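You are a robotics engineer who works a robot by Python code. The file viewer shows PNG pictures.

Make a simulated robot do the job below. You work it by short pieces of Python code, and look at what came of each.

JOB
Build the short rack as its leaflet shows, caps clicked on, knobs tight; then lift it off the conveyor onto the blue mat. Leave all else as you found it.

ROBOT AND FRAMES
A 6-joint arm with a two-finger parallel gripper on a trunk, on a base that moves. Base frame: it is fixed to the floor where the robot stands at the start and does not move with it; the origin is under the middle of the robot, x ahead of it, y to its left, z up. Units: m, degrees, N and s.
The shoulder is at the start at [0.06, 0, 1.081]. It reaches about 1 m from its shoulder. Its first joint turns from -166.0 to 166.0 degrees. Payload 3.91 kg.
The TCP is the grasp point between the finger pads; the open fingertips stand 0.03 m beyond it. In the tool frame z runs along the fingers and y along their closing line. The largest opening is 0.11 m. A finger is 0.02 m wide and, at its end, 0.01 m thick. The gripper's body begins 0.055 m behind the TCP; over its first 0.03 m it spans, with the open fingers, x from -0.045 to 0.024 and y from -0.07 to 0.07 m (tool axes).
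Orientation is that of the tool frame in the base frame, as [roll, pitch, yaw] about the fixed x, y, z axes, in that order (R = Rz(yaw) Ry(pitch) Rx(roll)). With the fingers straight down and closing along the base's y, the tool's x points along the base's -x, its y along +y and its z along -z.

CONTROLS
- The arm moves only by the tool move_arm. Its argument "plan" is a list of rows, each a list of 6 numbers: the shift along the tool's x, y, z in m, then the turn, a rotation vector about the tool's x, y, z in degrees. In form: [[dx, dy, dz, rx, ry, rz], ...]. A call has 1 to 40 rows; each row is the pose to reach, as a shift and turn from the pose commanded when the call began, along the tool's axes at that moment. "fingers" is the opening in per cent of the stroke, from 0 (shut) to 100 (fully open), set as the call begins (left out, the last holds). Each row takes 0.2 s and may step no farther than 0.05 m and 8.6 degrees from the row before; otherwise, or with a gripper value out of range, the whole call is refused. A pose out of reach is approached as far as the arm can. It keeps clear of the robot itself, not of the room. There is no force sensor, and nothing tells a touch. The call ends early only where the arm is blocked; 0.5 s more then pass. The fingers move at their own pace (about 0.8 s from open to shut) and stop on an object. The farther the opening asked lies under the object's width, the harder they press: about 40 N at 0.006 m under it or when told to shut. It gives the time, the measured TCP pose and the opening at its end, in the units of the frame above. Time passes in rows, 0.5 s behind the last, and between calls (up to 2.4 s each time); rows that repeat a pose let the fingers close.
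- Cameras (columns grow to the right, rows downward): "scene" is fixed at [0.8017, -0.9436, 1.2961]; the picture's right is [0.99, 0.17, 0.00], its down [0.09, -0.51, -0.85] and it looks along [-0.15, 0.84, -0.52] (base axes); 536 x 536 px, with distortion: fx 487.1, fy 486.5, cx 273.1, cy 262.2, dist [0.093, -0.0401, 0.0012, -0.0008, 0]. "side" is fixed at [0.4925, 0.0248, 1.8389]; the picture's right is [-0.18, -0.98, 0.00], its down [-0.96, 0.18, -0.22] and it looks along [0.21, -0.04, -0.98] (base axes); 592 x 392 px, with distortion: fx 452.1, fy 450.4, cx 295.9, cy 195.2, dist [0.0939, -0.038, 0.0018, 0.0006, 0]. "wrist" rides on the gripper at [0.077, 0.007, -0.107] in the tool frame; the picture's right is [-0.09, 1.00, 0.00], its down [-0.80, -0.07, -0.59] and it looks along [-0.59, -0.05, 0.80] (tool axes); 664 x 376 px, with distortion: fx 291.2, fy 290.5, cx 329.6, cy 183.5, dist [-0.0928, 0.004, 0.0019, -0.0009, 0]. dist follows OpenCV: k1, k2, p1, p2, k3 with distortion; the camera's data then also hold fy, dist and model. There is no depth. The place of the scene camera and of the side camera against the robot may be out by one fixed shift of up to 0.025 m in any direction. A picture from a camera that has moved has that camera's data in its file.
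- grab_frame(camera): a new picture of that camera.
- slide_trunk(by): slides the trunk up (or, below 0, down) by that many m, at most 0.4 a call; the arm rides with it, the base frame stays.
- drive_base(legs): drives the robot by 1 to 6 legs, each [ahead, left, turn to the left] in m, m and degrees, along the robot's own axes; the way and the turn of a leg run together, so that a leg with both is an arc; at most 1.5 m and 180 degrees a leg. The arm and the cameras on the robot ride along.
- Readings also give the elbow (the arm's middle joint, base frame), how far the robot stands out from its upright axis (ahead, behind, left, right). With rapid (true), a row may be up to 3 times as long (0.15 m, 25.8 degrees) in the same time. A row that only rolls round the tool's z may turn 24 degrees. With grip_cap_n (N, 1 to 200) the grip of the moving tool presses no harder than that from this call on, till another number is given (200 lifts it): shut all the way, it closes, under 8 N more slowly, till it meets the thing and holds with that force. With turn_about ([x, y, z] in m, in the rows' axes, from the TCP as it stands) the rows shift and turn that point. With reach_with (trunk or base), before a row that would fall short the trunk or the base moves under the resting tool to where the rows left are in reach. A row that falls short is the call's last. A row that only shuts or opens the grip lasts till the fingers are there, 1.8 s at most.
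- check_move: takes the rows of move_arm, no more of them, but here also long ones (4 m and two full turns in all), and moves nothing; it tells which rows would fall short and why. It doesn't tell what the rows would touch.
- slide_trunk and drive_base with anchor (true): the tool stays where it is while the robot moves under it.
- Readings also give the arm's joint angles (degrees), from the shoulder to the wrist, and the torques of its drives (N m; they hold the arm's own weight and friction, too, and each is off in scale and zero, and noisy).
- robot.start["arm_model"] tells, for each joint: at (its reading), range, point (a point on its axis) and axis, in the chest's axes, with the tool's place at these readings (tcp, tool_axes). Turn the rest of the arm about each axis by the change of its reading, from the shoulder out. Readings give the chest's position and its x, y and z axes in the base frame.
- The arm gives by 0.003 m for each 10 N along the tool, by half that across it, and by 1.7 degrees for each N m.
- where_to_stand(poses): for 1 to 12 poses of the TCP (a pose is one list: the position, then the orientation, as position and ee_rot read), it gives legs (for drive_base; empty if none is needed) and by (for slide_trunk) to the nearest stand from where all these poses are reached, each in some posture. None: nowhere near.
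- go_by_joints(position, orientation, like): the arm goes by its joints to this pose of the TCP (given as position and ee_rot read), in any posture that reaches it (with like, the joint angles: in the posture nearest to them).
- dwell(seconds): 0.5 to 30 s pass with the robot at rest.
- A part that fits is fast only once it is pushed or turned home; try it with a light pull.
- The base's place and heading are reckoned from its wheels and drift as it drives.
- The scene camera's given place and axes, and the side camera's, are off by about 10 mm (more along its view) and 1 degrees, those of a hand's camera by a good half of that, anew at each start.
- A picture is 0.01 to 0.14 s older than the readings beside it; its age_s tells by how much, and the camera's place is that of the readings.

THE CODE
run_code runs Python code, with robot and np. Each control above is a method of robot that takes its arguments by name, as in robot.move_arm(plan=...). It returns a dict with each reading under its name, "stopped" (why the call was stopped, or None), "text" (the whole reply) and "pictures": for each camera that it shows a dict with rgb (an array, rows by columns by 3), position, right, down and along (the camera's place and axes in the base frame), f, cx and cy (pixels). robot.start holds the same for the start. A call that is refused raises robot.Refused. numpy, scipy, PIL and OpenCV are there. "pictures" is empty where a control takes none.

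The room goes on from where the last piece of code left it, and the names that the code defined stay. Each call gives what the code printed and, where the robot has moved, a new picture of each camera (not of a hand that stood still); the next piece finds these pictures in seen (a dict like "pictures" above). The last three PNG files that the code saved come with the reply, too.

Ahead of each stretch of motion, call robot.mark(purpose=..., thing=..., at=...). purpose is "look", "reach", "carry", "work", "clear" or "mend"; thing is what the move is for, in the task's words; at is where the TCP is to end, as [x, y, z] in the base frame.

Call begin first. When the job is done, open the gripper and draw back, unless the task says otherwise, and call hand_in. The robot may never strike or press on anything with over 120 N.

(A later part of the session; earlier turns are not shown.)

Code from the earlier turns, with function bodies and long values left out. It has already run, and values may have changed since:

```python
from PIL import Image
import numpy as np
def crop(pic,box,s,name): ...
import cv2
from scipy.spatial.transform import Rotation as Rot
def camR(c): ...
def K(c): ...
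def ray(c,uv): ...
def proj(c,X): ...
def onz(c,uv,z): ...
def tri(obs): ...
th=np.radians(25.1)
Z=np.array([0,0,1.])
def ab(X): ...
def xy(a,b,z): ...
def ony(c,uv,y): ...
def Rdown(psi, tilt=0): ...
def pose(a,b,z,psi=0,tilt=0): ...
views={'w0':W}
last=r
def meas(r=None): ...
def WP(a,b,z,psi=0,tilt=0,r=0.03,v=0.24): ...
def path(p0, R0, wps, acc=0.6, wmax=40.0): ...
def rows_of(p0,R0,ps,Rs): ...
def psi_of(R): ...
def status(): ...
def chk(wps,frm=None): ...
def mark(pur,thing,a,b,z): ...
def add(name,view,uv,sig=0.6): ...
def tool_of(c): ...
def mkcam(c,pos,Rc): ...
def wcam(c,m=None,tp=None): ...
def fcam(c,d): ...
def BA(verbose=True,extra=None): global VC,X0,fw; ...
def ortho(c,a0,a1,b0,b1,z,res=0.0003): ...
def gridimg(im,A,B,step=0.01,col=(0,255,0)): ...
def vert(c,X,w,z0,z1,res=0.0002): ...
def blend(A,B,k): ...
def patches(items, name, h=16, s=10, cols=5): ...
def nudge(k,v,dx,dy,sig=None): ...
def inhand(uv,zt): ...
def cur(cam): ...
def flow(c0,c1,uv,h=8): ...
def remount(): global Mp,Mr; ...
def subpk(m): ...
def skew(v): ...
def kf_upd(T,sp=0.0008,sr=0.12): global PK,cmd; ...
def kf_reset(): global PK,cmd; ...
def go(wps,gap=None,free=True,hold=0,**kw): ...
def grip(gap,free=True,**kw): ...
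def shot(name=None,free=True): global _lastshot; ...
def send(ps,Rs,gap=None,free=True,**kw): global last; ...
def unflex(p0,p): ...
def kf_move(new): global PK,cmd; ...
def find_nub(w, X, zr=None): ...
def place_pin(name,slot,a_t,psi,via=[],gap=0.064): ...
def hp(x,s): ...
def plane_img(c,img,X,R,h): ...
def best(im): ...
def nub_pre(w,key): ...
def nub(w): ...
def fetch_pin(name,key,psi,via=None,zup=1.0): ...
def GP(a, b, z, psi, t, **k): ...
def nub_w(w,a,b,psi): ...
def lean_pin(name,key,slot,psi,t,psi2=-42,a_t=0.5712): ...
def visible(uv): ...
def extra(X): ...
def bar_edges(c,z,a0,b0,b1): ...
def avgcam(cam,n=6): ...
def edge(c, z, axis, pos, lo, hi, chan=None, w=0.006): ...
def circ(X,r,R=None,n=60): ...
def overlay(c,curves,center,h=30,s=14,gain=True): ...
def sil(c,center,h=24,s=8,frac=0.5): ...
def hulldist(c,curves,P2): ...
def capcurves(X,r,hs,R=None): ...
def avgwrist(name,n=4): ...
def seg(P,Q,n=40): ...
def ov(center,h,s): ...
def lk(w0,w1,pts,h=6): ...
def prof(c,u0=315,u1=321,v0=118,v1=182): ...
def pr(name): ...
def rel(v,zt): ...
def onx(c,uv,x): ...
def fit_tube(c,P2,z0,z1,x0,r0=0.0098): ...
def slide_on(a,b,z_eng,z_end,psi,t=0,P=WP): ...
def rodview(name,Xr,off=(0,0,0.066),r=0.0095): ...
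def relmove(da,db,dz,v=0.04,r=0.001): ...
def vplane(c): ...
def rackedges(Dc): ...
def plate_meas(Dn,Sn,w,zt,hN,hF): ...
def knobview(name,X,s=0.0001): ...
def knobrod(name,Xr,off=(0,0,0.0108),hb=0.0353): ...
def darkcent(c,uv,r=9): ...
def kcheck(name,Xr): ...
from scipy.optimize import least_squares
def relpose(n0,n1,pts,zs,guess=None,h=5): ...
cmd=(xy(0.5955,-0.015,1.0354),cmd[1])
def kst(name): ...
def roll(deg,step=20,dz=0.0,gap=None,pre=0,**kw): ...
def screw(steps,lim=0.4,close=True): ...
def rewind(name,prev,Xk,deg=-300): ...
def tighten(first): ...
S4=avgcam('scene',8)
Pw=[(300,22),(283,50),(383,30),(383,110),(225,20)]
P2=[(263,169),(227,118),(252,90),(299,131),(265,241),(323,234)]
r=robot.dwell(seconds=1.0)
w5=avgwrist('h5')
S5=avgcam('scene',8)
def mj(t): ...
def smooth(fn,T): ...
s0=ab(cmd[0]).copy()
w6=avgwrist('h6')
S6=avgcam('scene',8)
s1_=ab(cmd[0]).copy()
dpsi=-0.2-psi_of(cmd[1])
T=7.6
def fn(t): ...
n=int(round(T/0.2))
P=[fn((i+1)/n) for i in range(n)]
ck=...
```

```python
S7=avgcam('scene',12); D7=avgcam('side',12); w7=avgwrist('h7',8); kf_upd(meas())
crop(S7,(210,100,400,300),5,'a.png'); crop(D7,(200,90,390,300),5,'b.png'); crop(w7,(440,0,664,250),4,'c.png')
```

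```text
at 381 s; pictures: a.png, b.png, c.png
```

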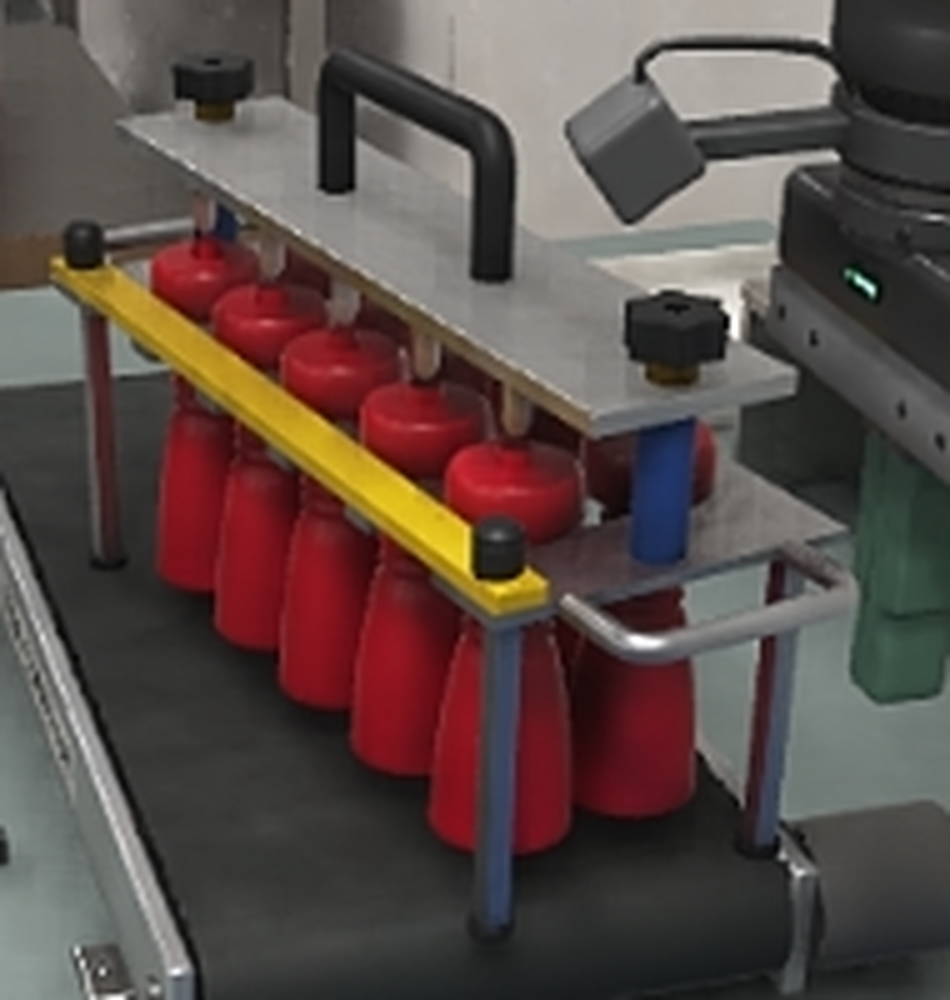

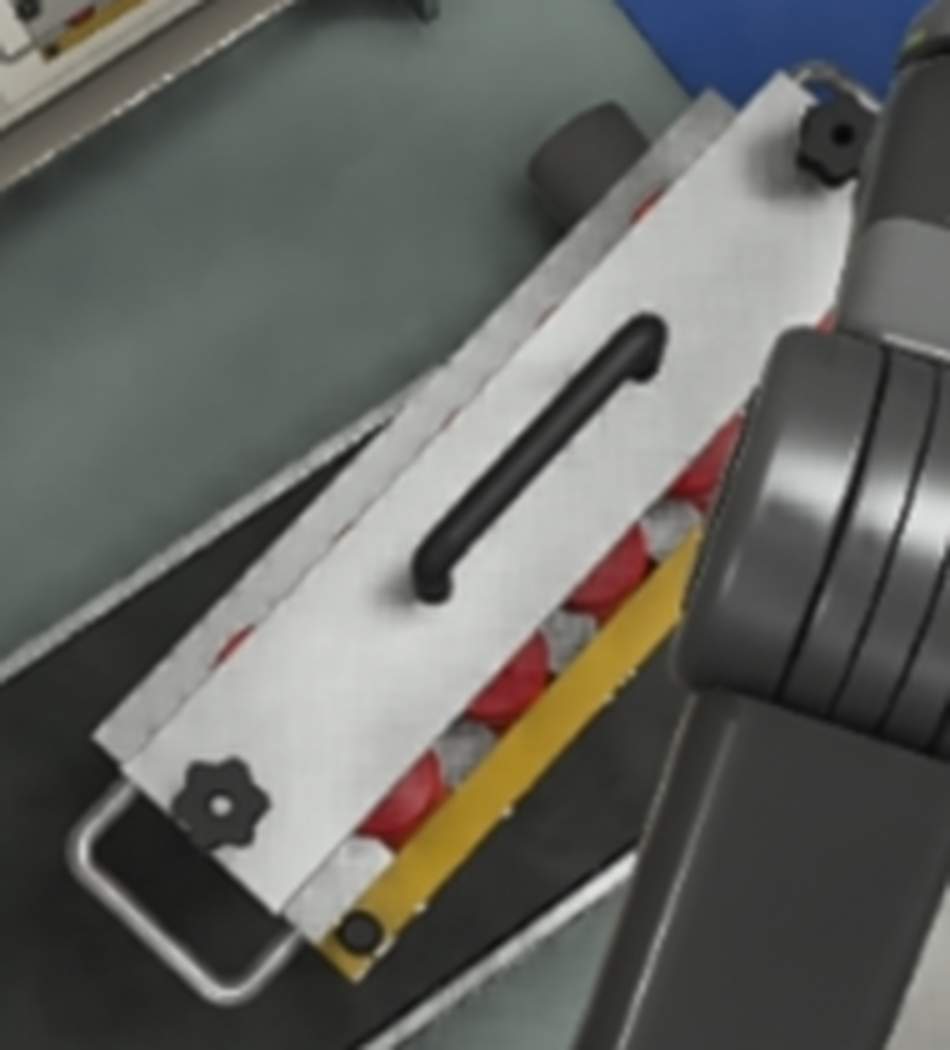

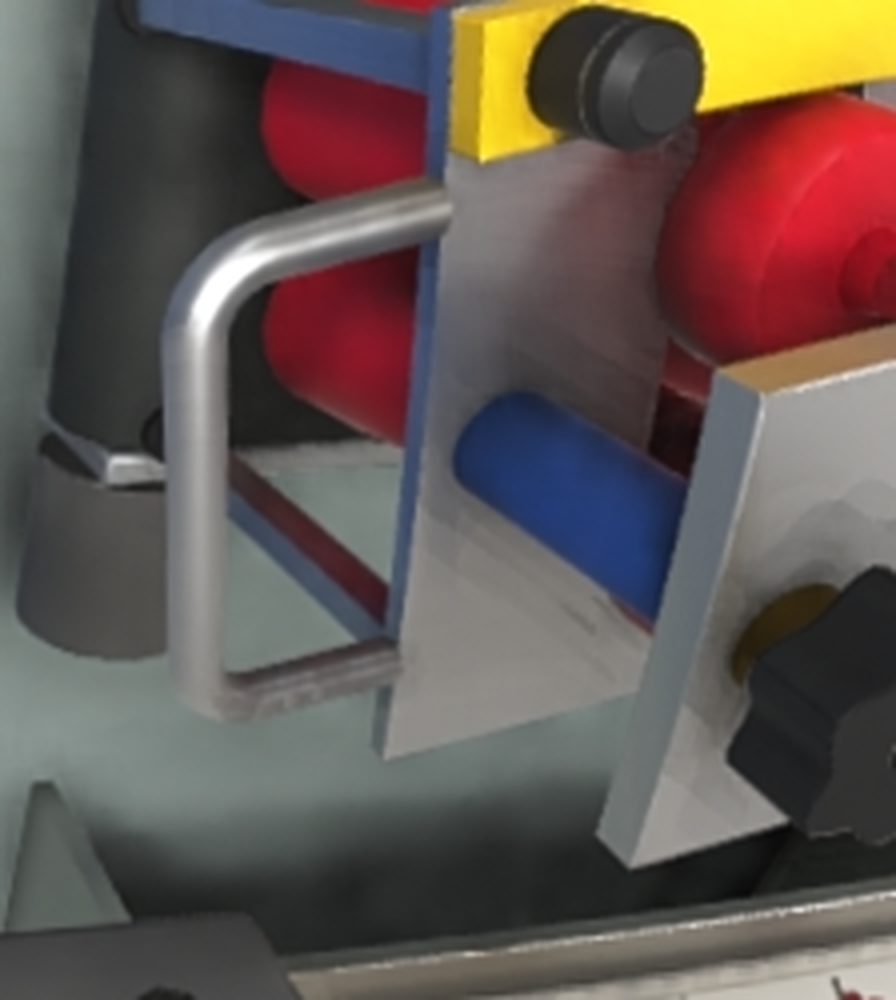

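```python
fs=lambda x,y:(210+(x+0.5)/5-0.5,100+(y+0.5)/5-0.5); fd=lambda x,y:(200+(x+0.5)/5-0.5,90+(y+0.5)/5-0.5); fw=lambda x,y:(440+(x+0.5)/4-0.5,(y+0.5)/4-0.5)
W7=wcam(w7,tp=cmd)
# model points about the middle of the handle's axis: (depth, left, up)
mk={'kL':(0,0.175,-0.027),'kR':(0,-0.175,-0.027),'FL':(-0.04,0.19,-0.051),'BL':(0.04,0.19,-0.051),'FR':(-0.04,-0.19,-0.051),'BR':(0.04,-0.19,-0.051),'hL':(0,0.06,-0.051),'hR':(0,-0.06,-0.051)}
OB=[(D7,fd(221,804),'kL'),(D7,fd(843,134),'kR'),(D7,fd(120,768),'BL'),(D7,fd(279,912),'FL'),(D7,fd(782,72),'BR'),
    (S7,fs(213,61),'kL'),(S7,fs(678,302),'kR'),(S7,fs(117,124),'FL'),(S7,fs(285,97),'BL'),(S7,fs(594,420),'FR'),(S7,fs(795,369),'BR'),(S7,fs(337,187),'hL'),(S7,fs(491,275),'hR'),
    (W7,fw(763,394),'FR'),(W7,fw(632,868),'BR')]
def rk(x,p): return xy(*(x[:3]+Rot.from_euler('xyz',x[3:],degrees=True).apply(p)))
s=least_squares(lambda x:np.concatenate([proj(c,rk(x,mk[k]))[0]-uv for c,uv,k in OB]),[0.6,-0.3,1.04,0,0,12],x_scale=[1e-3]*3+[1]*3); RK=s.x
print(RK,np.round(s.fun.reshape(-1,2),1).tolist())
for nm,p in dict(FL=(-0.06,0.175,-0.2555),BL=(0.062,0.175,-0.2555),FR=(-0.06,-0.175,-0.2555),BR=(0.062,-0.175,-0.2555)).items(): print(nm,ab(rk(RK,p)))
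AM=robot.start['arm_model']
def FK(q,full=False):
    R=Rot.identity(); t=np.zeros(3); pts_=[];axs=[]
    for i in range(7):
        p=R.apply(AM['point'][i])+t; pts_.append(p)
        if i==2: axs.append(np.zeros(3)); continue
        ax_=np.array(AM['axis'][i]);ax_=ax_/np.linalg.norm(ax_); axs.append(R.apply(ax_))
        Ri=Rot.from_rotvec(ax_*np.radians(q[i]-AM['at'][i])); P_=np.array(AM['point'][i])
        t=t+R.apply(P_-Ri.apply(P_)); R=R*Ri
    C=Rot.from_matrix(np.array(last['chest axes']).T); c0=np.array(last['chest position'])
    p=c0+C.apply(R.apply(AM['tcp'])+t); Rt=C*R*Rot.from_matrix(np.array(AM['tool_axes']).T)
    return (p,Rt,c0+C.apply(np.array(pts_)),C.apply(np.array(axs))) if full else (p,Rt)
p,R=FK(last['joint angles']); print(ab(p),ab(meas()[0]),np.degrees((R.inv()*meas()[1]).magnitude()))
def IK(p,R,q0):
    idx=[0,1,3,4,5,6]
    def r(x):
        q=np.zeros(7);q[idx]=x; pp,RR=FK(q); return np.r_[(pp-p)*5,(RR*R.inv()).as_rotvec()]
    s=least_squares(r,np.array(q0,float)[idx]); q=np.zeros(7); q[idx]=s.x; return q,np.linalg.norm(s.fun)
```

```text
[ 0.6049 -0.3038  1.0397 -0.1214 -0.4964 12.3693] [[-0.4, -0.2], [-0.2, -0.1], [0.1, -0.2], [-0.5, -0.0], [-0.3, -0.9], [-0.3, 0.2], [-0.4, 1.0], [-0.2, -0.3], [-1.1, 0.0], [0.1, -0.9], [0.5, -0.0], [0.0, 0.3], [0.0, 0.1], [0.1, -0.5], [-0.2, 0.4]]
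FL [ 0.511  -0.1458  0.7833]
BL [ 0.6302 -0.1196  0.7843]
FR [ 0.586  -0.4876  0.784 ]
BR [ 0.7052 -0.4615  0.7851]
[ 0.6382 -0.648   0.9969] [ 0.6388 -0.6488  0.9959] 0.08467305830310765
at 381 s; pictures: none, as the robot has not moved
```

```python
def Rsl(beta,phi,side):
    return Rot.from_euler('z',np.degrees(th)+beta,degrees=True)*Rot.from_euler('y',-phi,degrees=True)*Rot.from_euler('z',side*90,degrees=True)*Rot.from_euler('xyz',[180,0,180],degrees=True)
qn=np.array(last['joint angles'])
def track(poses,q0):
    Q=[];q=q0
    for p,R in poses:
        q,e=IK(p,R,q); Q.append(np.r_[q,e])
    return np.array(Q)
def interp(A,B,n): 
    return [(A[0]+(B[0]-A[0])*t,A[1]*Rot.from_rotvec((A[1].inv()*B[1]).as_rotvec()*t)) for t in np.linspace(0,1,n+1)[1:]]
np.set_printoptions(linewidth=200)
for name,b0,b1 in (('far',192.4,270),('near',12.4,-90)):
  for phi in (55,65,75):
    for side in (1,-1):
        G=(xy(0.605,-0.304,1.04),Rsl(b0,phi,side)); A=(G[0]-0.08*G[1].apply([0,0,1])+0.02*Z,G[1]); Up=(xy(0.62,-0.55,1.15),cmd[1])
        ps=interp(cmd,Up,5)+interp(Up,A,20)+interp(A,G,2); n0=len(ps)
        ps+=[(xy(0.605+0.034*t,-0.304-0.356*t,1.07),Rsl(b0+(b1-b0)*t,phi,side)) for t in np.linspace(0,1,12)]+[(xy(0.639,-0.66,0.975),Rsl(b1,phi,side))]
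        Q=track(ps,qn)
        print(name,phi,side,'psi',round(psi_of(Rsl(b0,0,side))),'err %.3f'%Q[:,-1].max(),'grasp',np.round(Q[n0-1,:7]),'end',np.round(Q[-1,:7]),'| min|J5| approach %.0f carry %.0f'%(abs(Q[:n0,5]).min(),abs(Q[n0:,5]).min()),'max',np.round(abs(Q[:,:7]).max(0)))
```

```text
far 55 1 psi -78 err 0.000 grasp [ 22.  51.   0.  76. -28. 101.  63.] end [ 52.  61.   0.  72. -94.  30.  28.] | min|J5| approach 83 carry 30 max [ 54.  66.   0.  77.  94. 115.  63.]
far 55 -1 psi 102 err 0.000 grasp [  22.   51.    0.   76.  -28.  101. -117.] end [  52.   61.    0.   72.  -94.   30. -152.] | min|J5| approach 88 carry 30 max [ 54.  66.   0.  77.  94. 115. 171.]
far 65 1 psi -78 err 0.000 grasp [ 21.  55.   0.  74. -32. 109.  64.] end [  53.   63.    0.   75. -115.   37.   47.] | min|J5| approach 83 carry 35 max [ 54.  66.   0.  79. 115. 121.  64.]
far 65 -1 psi 102 err 0.000 grasp [  21.   55.    0.   74.  -32.  109. -116.] end [  53.   63.    0.   75. -115.   37. -133.] | min|J5| approach 88 carry 35 max [ 54.  66.   0.  79. 115. 122. 147.]
far 75 1 psi -78 err 0.000 grasp [ 21.  59.   0.  73. -35. 115.  64.] end [  54.   65.    0.   75. -127.   46.   59.] | min|J5| approach 82 carry 42 max [ 54.  66.   0.  81. 127. 127.  64.]
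far 75 -1 psi 102 err 0.000 grasp [  21.   59.    0.   73.  -35.  115. -116.] end [  54.   65.    0.   75. -127.   46. -121.] | min|J5| approach 88 carry 42 max [ 54.  66.   0.  81. 127. 128. 136.]
near 55 1 psi 102 err 0.046 grasp [  58.   31.    0.   98.   71.   54. -207.] end [  55.   59.    0.   56.  116.  -32. -188.] | min|J5| approach 48 carry 1 max [ 66.  66.   0.  99. 161.  91. 250.]
near 55 -1 psi -78 err 0.046 grasp [ 58.  31.   0.  98.  71.  54. -27.] end [ 55.  59.   0.  56. 116. -32.  -8.] | min|J5| approach 54 carry 1 max [ 66.  66.   0.  99. 161.  91.  71.]
near 65 1 psi 102 err 0.000 grasp [  62.   35.    0.  100.   82.   62. -219.] end [  53.   63.    0.   75.  245.   37. -313.] | min|J5| approach 45 carry 16 max [ 72.  66.   0. 100. 258.  91. 327.]
near 65 -1 psi -78 err 0.000 grasp [ 62.  35.   0. 100.  82.  62. -39.] end [  53.   63.    0.   75.  245.   37. -133.] | min|J5| approach 62 carry 16 max [ 72.  66.   0. 100. 258.  91. 147.]
near 75 1 psi 102 err 0.000 grasp [  65.   40.    0.  100.   90.   71. -228.] end [  54.   65.    0.   75.  233.   46. -301.] | min|J5| approach 42 carry 32 max [ 76.  66.   0. 101. 240.  91. 312.]
near 75 -1 psi -78 err 0.000 grasp [ 65.  40.   0. 100.  90.  71. -48.] end [  54.   65.    0.   75.  233.   46. -121.] | min|J5| approach 71 carry 32 max [ 76.  66.   0. 101. 240.  91. 132.]
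at 381 s; pictures: none, as the robot has not moved
```

```python
B0=180+RK[5]; G0=xy(*RK[:3])
def SW(G,beta,phi,d,r=0.03,v=0.2,up=0):
    R=Rsl(beta,phi,1); return dict(p=G-d*R.apply([0,0,1.])+up*Z,R=R,r=r,v=v)
appr=[dict(p=xy(0.655,-0.60,1.075),R=Rsl(260,8,1),r=0.05,v=0.18),dict(p=xy(0.675,-0.42,1.115),R=Rsl(215,30,1),r=0.06,v=0.2),SW(G0,B0,45,0.07,r=0.03,v=0.16),SW(G0,B0,56,0.03,r=0.01,v=0.1),SW(G0,B0,65,-0.004,v=0.08)]
ps,Rs=path(*cmd,appr); print(len(ps))
Q=track(list(zip(ps,Rs)),qn)
def handpts(p,R,g=0.042):
    L=[(x,s*(g/2+t),z) for x in(-0.01,0.01) for s in(-1,1) for t,z in((0,0.03),(0.01,0.03),(0.017,0.01),(0.017,-0.05))]+[(x,y,z) for x in(-0.045,0.024) for y in(-0.07,0.07) for z in(-0.055,-0.085)]+[(0.082+x,0.007+y,-0.107+z) for x in(-0.025,0.025) for y in(-0.025,0.025) for z in(-0.03,0.02)]
    return p+R.apply(np.array(L))
RR_=Rot.from_euler('xyz',RK[3:],degrees=True)
for p,R,q in zip(ps,Rs,Q):
    H_=np.array([RR_.inv().apply(ab(x)-RK[:3]) for x in handpts(p,R)])
    dh=np.sqrt(H_[:,0]**2+H_[:,2]**2+np.maximum(abs(H_[:,1])-0.06,0)**2).min()-0.0075
    box=lambda c,h:np.linalg.norm(np.maximum(abs(H_-c)-h,0),axis=1).min()
    _,_,J,_=FK(q[:7],True)
    print(np.round(ab(p),3),np.round(q[:7]),'handle %.3f plate %.3f knob %.3f base %.3f'%(dh,box([0,0,-0.055],[0.04,0.19,0.004]),box([0,-0.175,-0.035],[0.018,0.018,0.009]),box([0,0,-0.1],[0.075,0.24,0.02])),'wrist',np.round(ab(J[5]),2))
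carry=[SW(G0+xy(0.034*t,-0.364*t,0.04),B0+(270-B0)*t,65,-0.004) for t in np.linspace(0,1,7)]+[SW(xy(0.639,-0.668,0.972),270,65,-0.004),SW(xy(0.639,-0.668,0.972),270,60,0.08)]
chk([dict(p=p,R=R) for p,R in zip(ps,Rs)]+carry)
print(np.round(track([(w['p'],w['R']) for w in carry],Q[-1,:7])))
```

```text
23
[ 0.642 -0.64   1.01 ] [ 54.  69.   0.  24.  -1.  86. -51.] handle 0.200 plate 0.103 knob 0.088 base 0.067 wrist [ 0.64 -0.64  1.21]
[ 0.647 -0.623  1.038] [ 52.  64.   0.  30.  -3.  83. -46.] handle 0.184 plate 0.099 knob 0.090 base 0.068 wrist [ 0.65 -0.61  1.24]
[ 0.653 -0.602  1.064] [ 50.  59.   0.  35.  -6.  81. -39.] handle 0.169 plate 0.092 knob 0.079 base 0.078 wrist [ 0.66 -0.58  1.27]
[ 0.657 -0.579  1.079] [ 47.  56.   0.  41. -10.  79. -30.] handle 0.154 plate 0.083 knob 0.067 base 0.085 wrist [ 0.67 -0.54  1.28]
[ 0.66  -0.556  1.085] [ 45.  53.   0.  46. -13.  77. -21.] handle 0.139 plate 0.073 knob 0.052 base 0.088 wrist [ 0.68 -0.51  1.28]
[ 0.662 -0.533  1.09 ] [ 42.  51.   0.  50. -17.  77. -12.] handle 0.128 plate 0.067 knob 0.043 base 0.092 wrist [ 0.69 -0.48  1.29]
[ 0.665 -0.51   1.095] [ 40.  50.   0.  53. -20.  78.  -3.] handle 0.122 plate 0.068 knob 0.043 base 0.096 wrist [ 0.71 -0.46  1.29]
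[ 0.668 -0.486  1.1  ] [ 37.  48.   0.  56. -22.  79.   6.] handle 0.110 plate 0.071 knob 0.048 base 0.100 wrist [ 0.72 -0.43  1.29]
[ 0.67  -0.463  1.105] [ 35.  48.   0.  58. -24.  82.  14.] handle 0.095 plate 0.076 knob 0.055 base 0.104 wrist [ 0.73 -0.41  1.29]
[ 0.672 -0.44   1.11 ] [ 32.  47.   0.  59. -26.  85.  22.] handle 0.081 plate 0.080 knob 0.065 base 0.108 wrist [ 0.75 -0.38  1.29]
[ 0.672 -0.416  1.111] [ 30.  47.   0.  60. -27.  88.  30.] handle 0.068 plate 0.080 knob 0.071 base 0.108 wrist [ 0.76 -0.36  1.29]
[ 0.67  -0.392  1.109] [ 28.  46.   0.  62. -27.  91.  36.] handle 0.054 plate 0.078 knob 0.081 base 0.106 wrist [ 0.77 -0.34  1.28]
[ 0.666 -0.368  1.104] [ 26.  46.   0.  64. -27.  94.  42.] handle 0.044 plate 0.074 knob 0.094 base 0.101 wrist [ 0.78 -0.32  1.27]
[ 0.662 -0.344  1.1  ] [ 24.  47.   0.  65. -26.  98.  48.] handle 0.041 plate 0.068 knob 0.111 base 0.096 wrist [ 0.78 -0.3   1.26]
[ 0.658 -0.32   1.095] [ 22.  47.   0.  66. -25. 101.  54.] handle 0.039 plate 0.063 knob 0.130 base 0.091 wrist [ 0.79 -0.28  1.25]
[ 0.652 -0.301  1.088] [ 21.  48.   0.  68. -24. 103.  58.] handle 0.035 plate 0.056 knob 0.146 base 0.085 wrist [ 0.79 -0.27  1.23]
[ 0.645 -0.295  1.078] [ 20.  49.   0.  69. -25. 105.  61.] handle 0.025 plate 0.046 knob 0.150 base 0.075 wrist [ 0.8  -0.26  1.21]
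[ 0.638 -0.296  1.069] [ 20.  50.   0.  70. -26. 105.  61.] handle 0.017 plate 0.037 knob 0.148 base 0.066 wrist [ 0.8  -0.26  1.2 ]
[ 0.631 -0.298  1.059] [ 20.  52.   0.  71. -27. 106.  62.] handle 0.013 plate 0.028 knob 0.147 base 0.057 wrist [ 0.8  -0.26  1.18]
[ 0.623 -0.3    1.053] [ 20.  53.   0.  72. -28. 107.  62.] handle 0.014 plate 0.022 knob 0.141 base 0.051 wrist [ 0.79 -0.26  1.16]
[ 0.616 -0.301  1.047] [ 21.  53.   0.  73. -30. 107.  63.] handle 0.018 plate 0.017 knob 0.135 base 0.046 wrist [ 0.79 -0.26  1.15]
[ 0.608 -0.303  1.042] [ 21.  54.   0.  74. -31. 108.  63.] handle 0.026 plate 0.012 knob 0.130 base 0.041 wrist [ 0.79 -0.26  1.14]
[ 0.601 -0.305  1.038] [ 21.  55.   0.  75. -32. 108.  64.] handle 0.032 plate 0.009 knob 0.126 base 0.037 wrist [ 0.78 -0.26  1.12]
every row is in reach
[[  21.   52.    0.   74.  -32.  112.   61.    0.]
 [  24.   52.    0.   75.  -45.  103.   52.    0.]
 [  28.   52.    0.   76.  -56.   91.   44.    0.]
 [  33.   52.    0.   78.  -67.   79.   38.    0.]
 [  39.   52.    0.   78.  -77.   65.   34.    0.]
 [  45.   53.    0.   76.  -88.   50.   31.    0.]
 [  53.   55.    0.   72. -100.   34.   29.    0.]
 [  54.   64.    0.   73. -115.   36.   47.    0.]
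 [  49.   54.    0.   84. -105.   36.   42.    0.]]
at 381 s; pictures: scene, wrist, side
```

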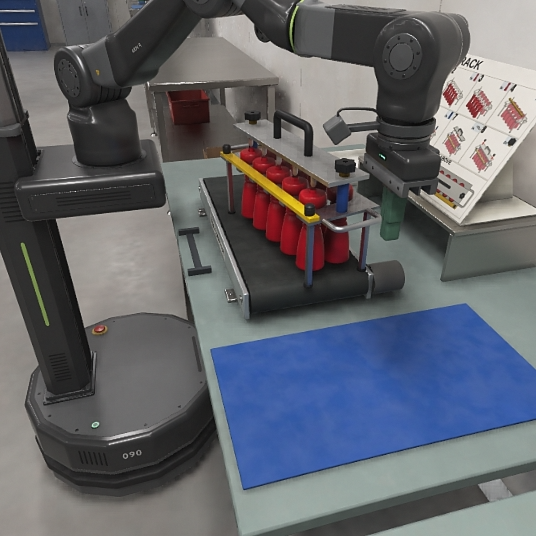

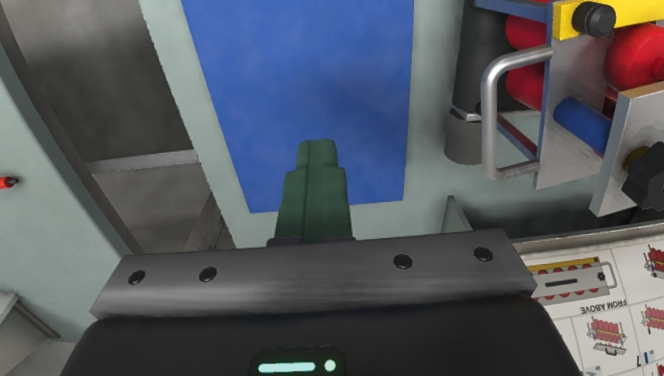

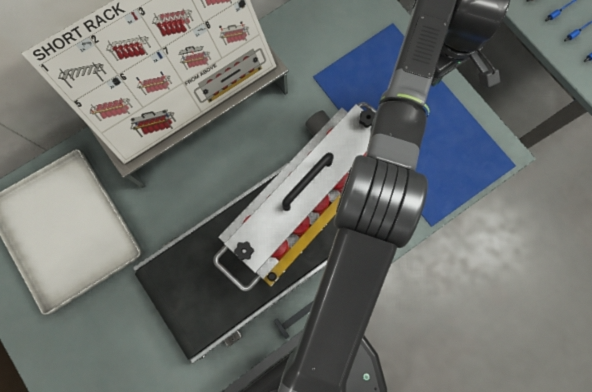

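```python
mark('mend','rack',*RK[:3])
go(appr[:2]+[SW(G0,B0,45,0.07,r=0.02,v=0.16),SW(G0,B0,52,0.045,v=0.1)],gap=0.042)
def handleview(name,RKx,tp=None):
    w=avgwrist(name,6); c=wcam(w,tp=tp or cmd)
    Rr=Rot.from_euler('z',np.degrees(th),degrees=True)*Rot.from_euler('xyz',RKx[3:],degrees=True); G=xy(*RKx[:3]); P=lambda *p:G+Rr.apply(p)
    axd=Rr.apply([0,1.,0]); n=np.cross(axd,G-c['position']); n/=np.linalg.norm(n)
    cur_=[np.vstack([seg(P(0,-0.045,0)+s*0.0075*n,P(0,0.045,0)+s*0.0075*n) for s in(-1,1)]),np.vstack([circ(P(0,s*0.06,-0.051),0.0075) for s in(-1,1)]),np.vstack([seg(P(s*0.04,-0.19,-0.051),P(s*0.04,0.1,-0.051),120) for s in(-1,1)])]
    Image.fromarray(overlay(c,cur_,np.array([320.,150.]),160,3)).save('a.png'); return c
shot(); c=handleview('h8',RK); print(ab(cmd[0]))
Sn=avgcam('scene',8); crop(Sn,(210,40,440,300),4,'b.png')
```

```text
t 385.1 abz [ 0.6399 -0.2964  1.066 ] psi -77.8 lean(a,b) [-44.   -9.5] gap 0.0421 J [20.3, 50.5, 0.0, 69.6, -25.8, 105.3, 61.2] stop None | err mm [ 0.4 -0.2 -1.4] deg [ 0.04 -0.2  -0.17] trunk 1.0817
   tq [0.57, -29.01, -0.48, -6.85, -1.09, 0.83, 0.11]
[ 0.6397 -0.2958  1.0665]
at 385 s; pictures: scene, wrist, side, a.png, b.png
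```

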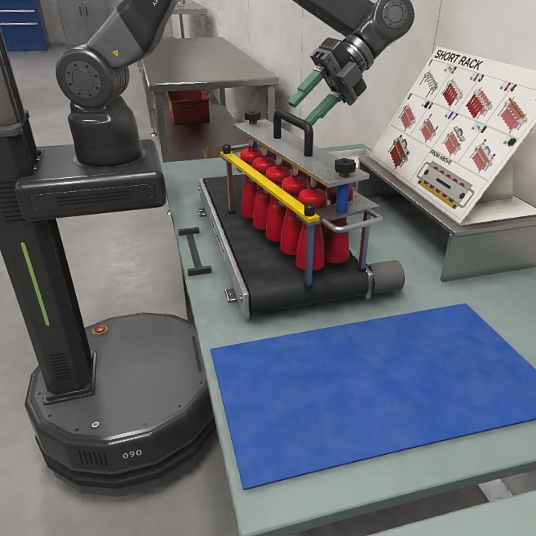

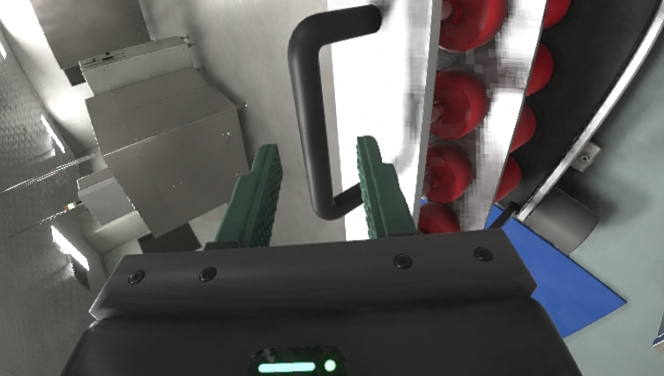

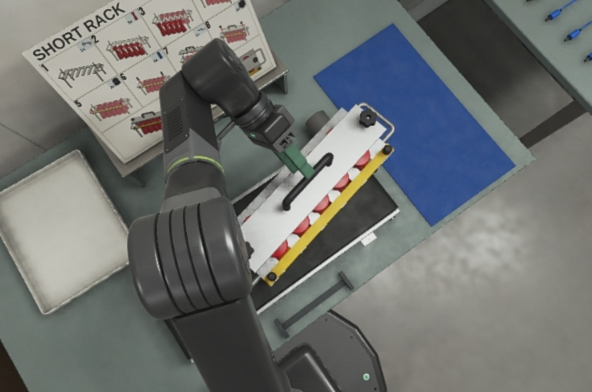

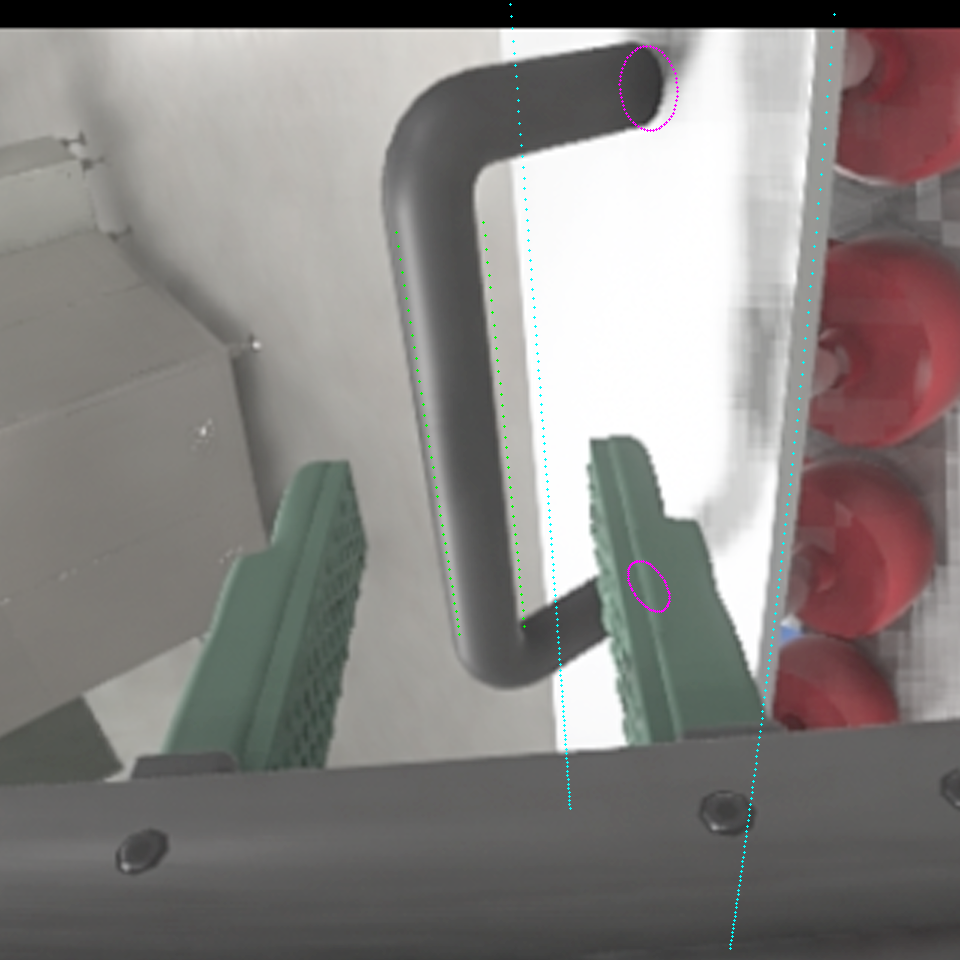

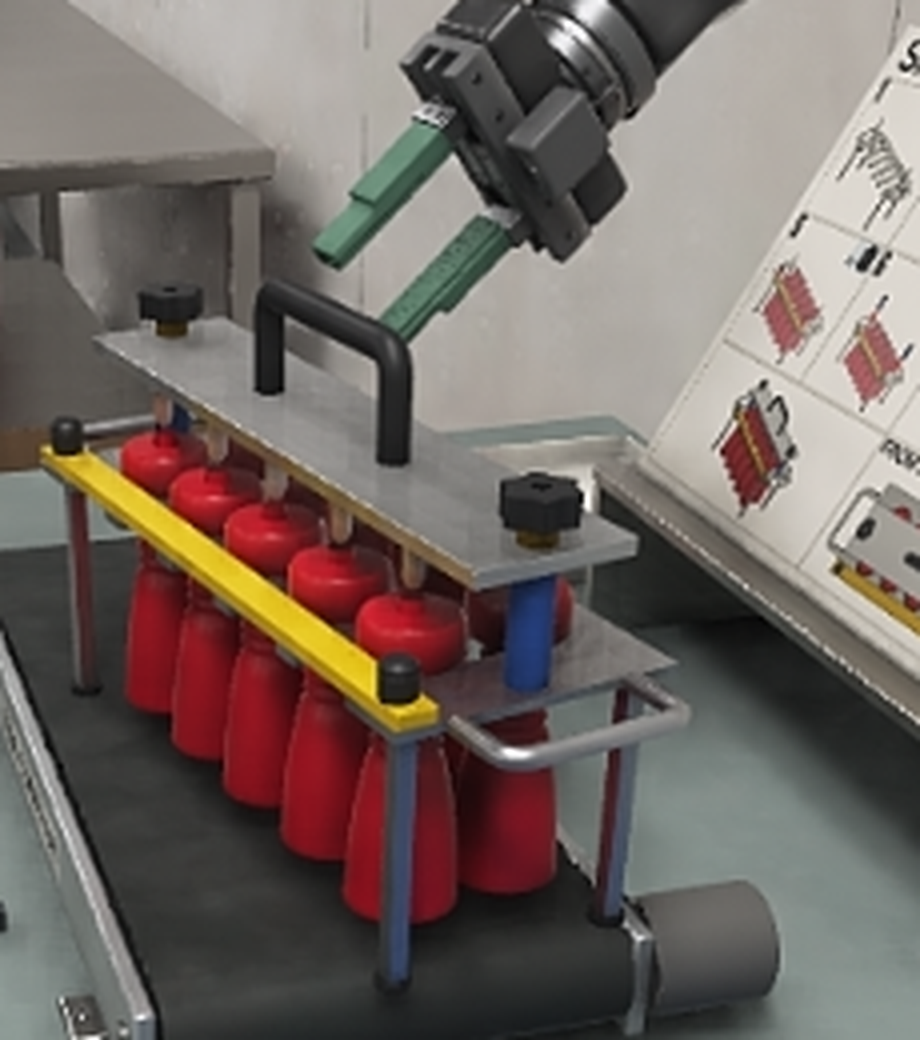

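```python
G1=G0-0.0016*cmd[1].apply([0,1.,0]); print(ab(G1))
go([SW(G1,B0,58,0.022,r=0.01,v=0.08),SW(G1,B0,65,-0.005,v=0.06)])
RK1=np.r_[ab(G1),RK[3:]]
c=handleview('h9',RK1); Image.open('a.png').save('c.png')
Sg0=avgcam('scene',8)
grip(0.0,free=False)
c=handleview('h10',RK1); Sg=avgcam('scene',8); crop(Sg,(210,40,440,300),4,'b.png')
P3=[(252,116),(345,164),(226,149),(310,209),(308,286),(361,269),(231,212)]
print(lk(Sg0,Sg,P3,h=5))
```

```text
[ 0.6039 -0.304   1.0409]
t 386.8 abz [ 0.599  -0.3062  1.0404] psi -78.1 lean(a,b) [-50.7 -11.1] gap 0.0421 J [21.6, 54.7, 0.0, 75.2, -31.9, 107.8, 63.6] stop None | err mm [-0.5 -1.2  1.6] deg [-0.17 -0.14 -0.07] trunk 1.0817
   tq [0.45, -28.58, -0.53, -5.42, -1.04, 0.94, 0.18]
t 388.0 abz [ 0.5989 -0.3073  1.0374] psi -77.3 lean(a,b) [-50.8 -11. ] gap 0.0158 J [21.7, 54.8, 0.0, 75.3, -31.9, 107.7, 63.4] stop None | err mm [-0.4 -1.8 -2. ] deg [ 0.21  0.17 -0.06] trunk 1.0808
   tq [0.39, -35.43, -0.5, -6.18, -2.01, 3.3, 0.18]
[[-0.19  0.15]
 [-0.27  0.52]
 [-0.09  0.03]
 [-0.13  0.17]
 [-0.06  0.16]
 [-0.02  0.01]
 [ 0.01  0.03]]
at 388 s; pictures: scene, wrist, side, c.png, a.png, b.png
```

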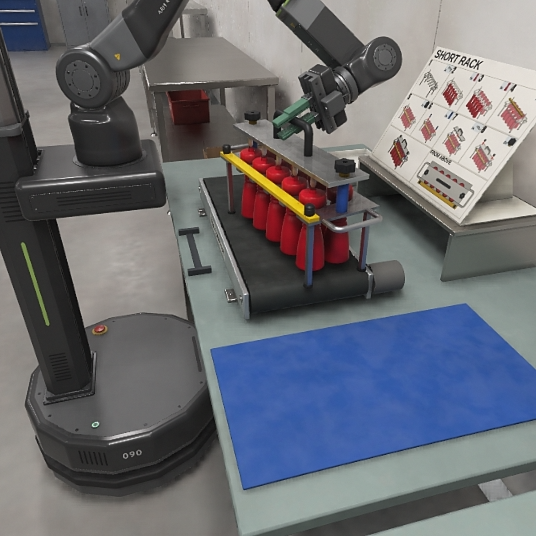

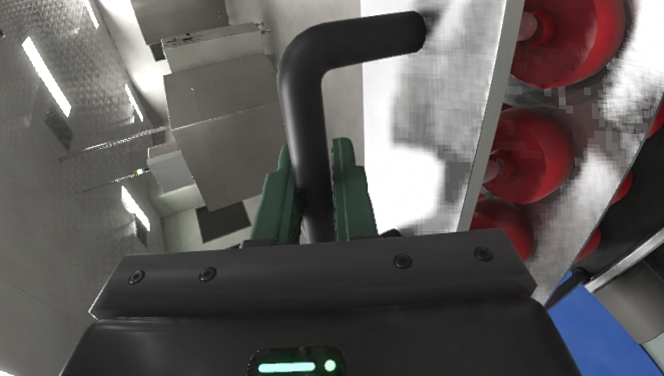

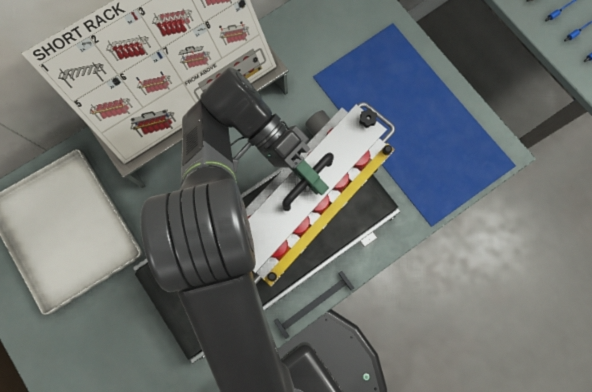

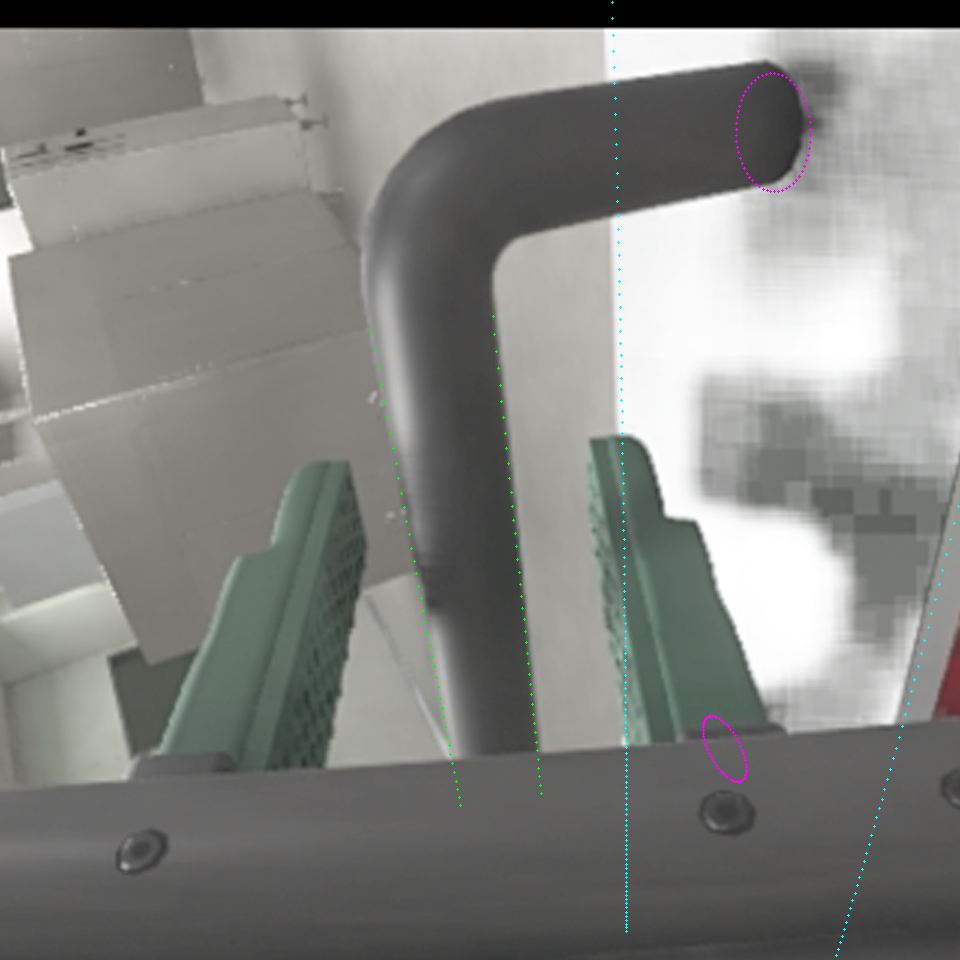

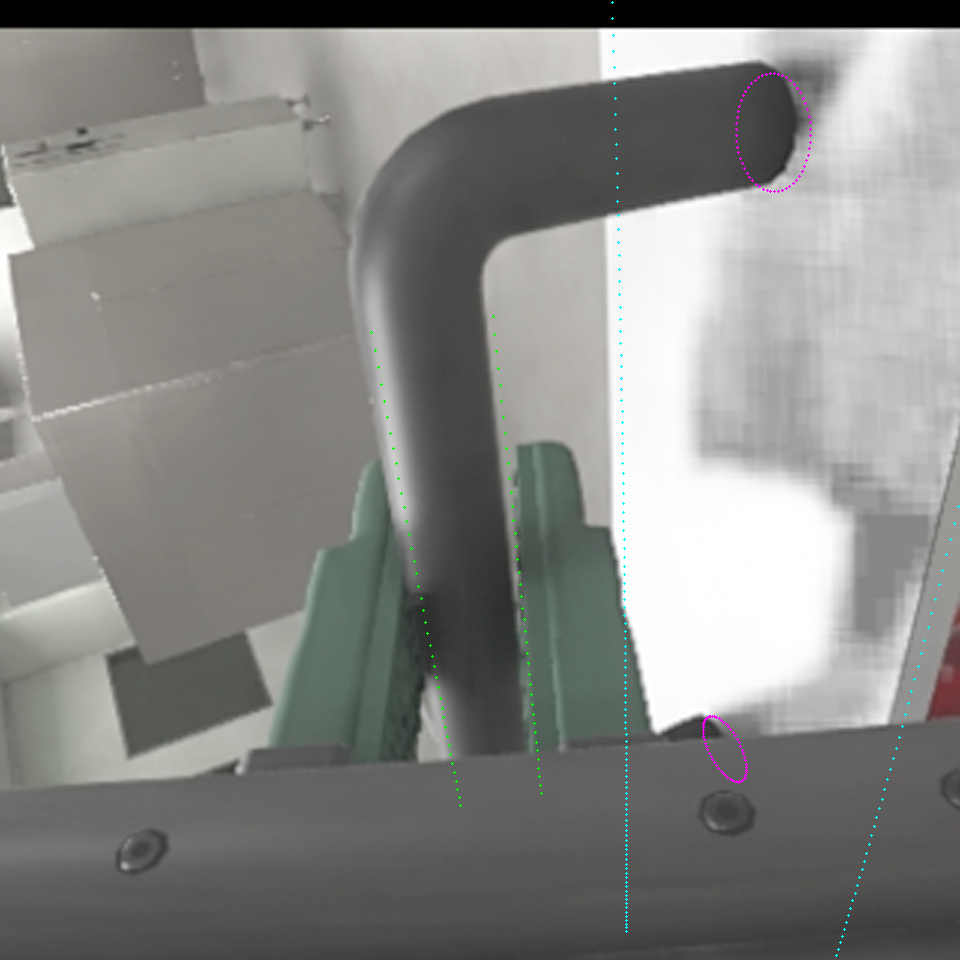

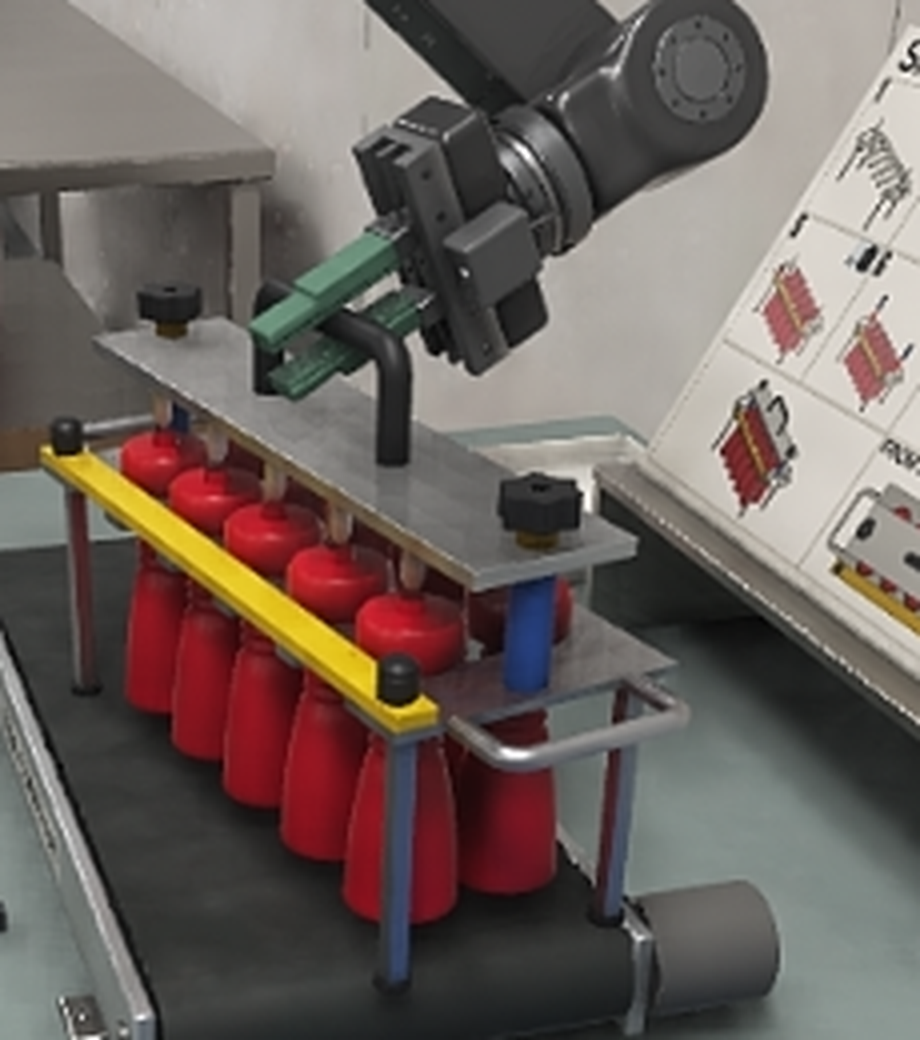

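```python
mark('carry','rack',0.639,-0.672,0.975)
s0=ab(cmd[0]).copy()
smooth(lambda t:(s0[0],s0[1],s0[2]+0.032*mj(t),0),2.0)
c=handleview('h11',np.r_[RK1[:2],RK1[2]+0.032,RK1[3:]])
Ph=[(412,20),(425,32),(292,60),(328,70),(362,60),(500,90)]
print(lk(views['h10'],views['h11'],Ph,h=7))
Sl=avgcam('scene',8); crop(Sl,(210,40,440,300),4,'b.png')
def trk(c0,c1,P,ini,h=5):
    a_=cv2.cvtColor(c0['rgb'],cv2.COLOR_RGB2GRAY);b_=cv2.cvtColor(c1['rgb'],cv2.COLOR_RGB2GRAY)
    p,st,e=cv2.calcOpticalFlowPyrLK(a_,b_,np.float32(P),np.float32(P)+np.float32(ini),winSize=(2*h+1,2*h+1),maxLevel=1,flags=cv2.OPTFLOW_USE_INITIAL_FLOW); return np.round(p-np.float32(P),2)
print(trk(Sg,Sl,P3[:4]+[(274,124),(308,125)],(0,-14)))
```

```text
t 390.3 abz [ 0.6001 -0.3069  1.0709] psi -78.2 lean(a,b) [-50.9 -11.1] gap 0.0158 J [21.5, 51.7, 0.0, 74.9, -32.6, 110.8, 61.9] stop None | err mm [ 0.8 -1.5 -0.5] deg [-0.22  0.28 -0.16] trunk 1.0803
   tq [0.18, -46.0, -0.56, -10.49, -4.53, 6.71, 0.05]
[[  2.27   0.92]
 [  1.49   2.4 ]
 [  1.82   0.01]
 [  1.33  -0.07]
 [  1.45   0.27]
 [ 13.14 -52.57]]
[[  0.05 -15.32]
 [  1.98 -22.18]
 [ -0.25 -14.21]
 [  1.25 -20.26]
 [ -0.01 -19.23]
 [  1.1  -19.24]]
at 390 s; pictures: scene, wrist, side, a.png, b.png
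```

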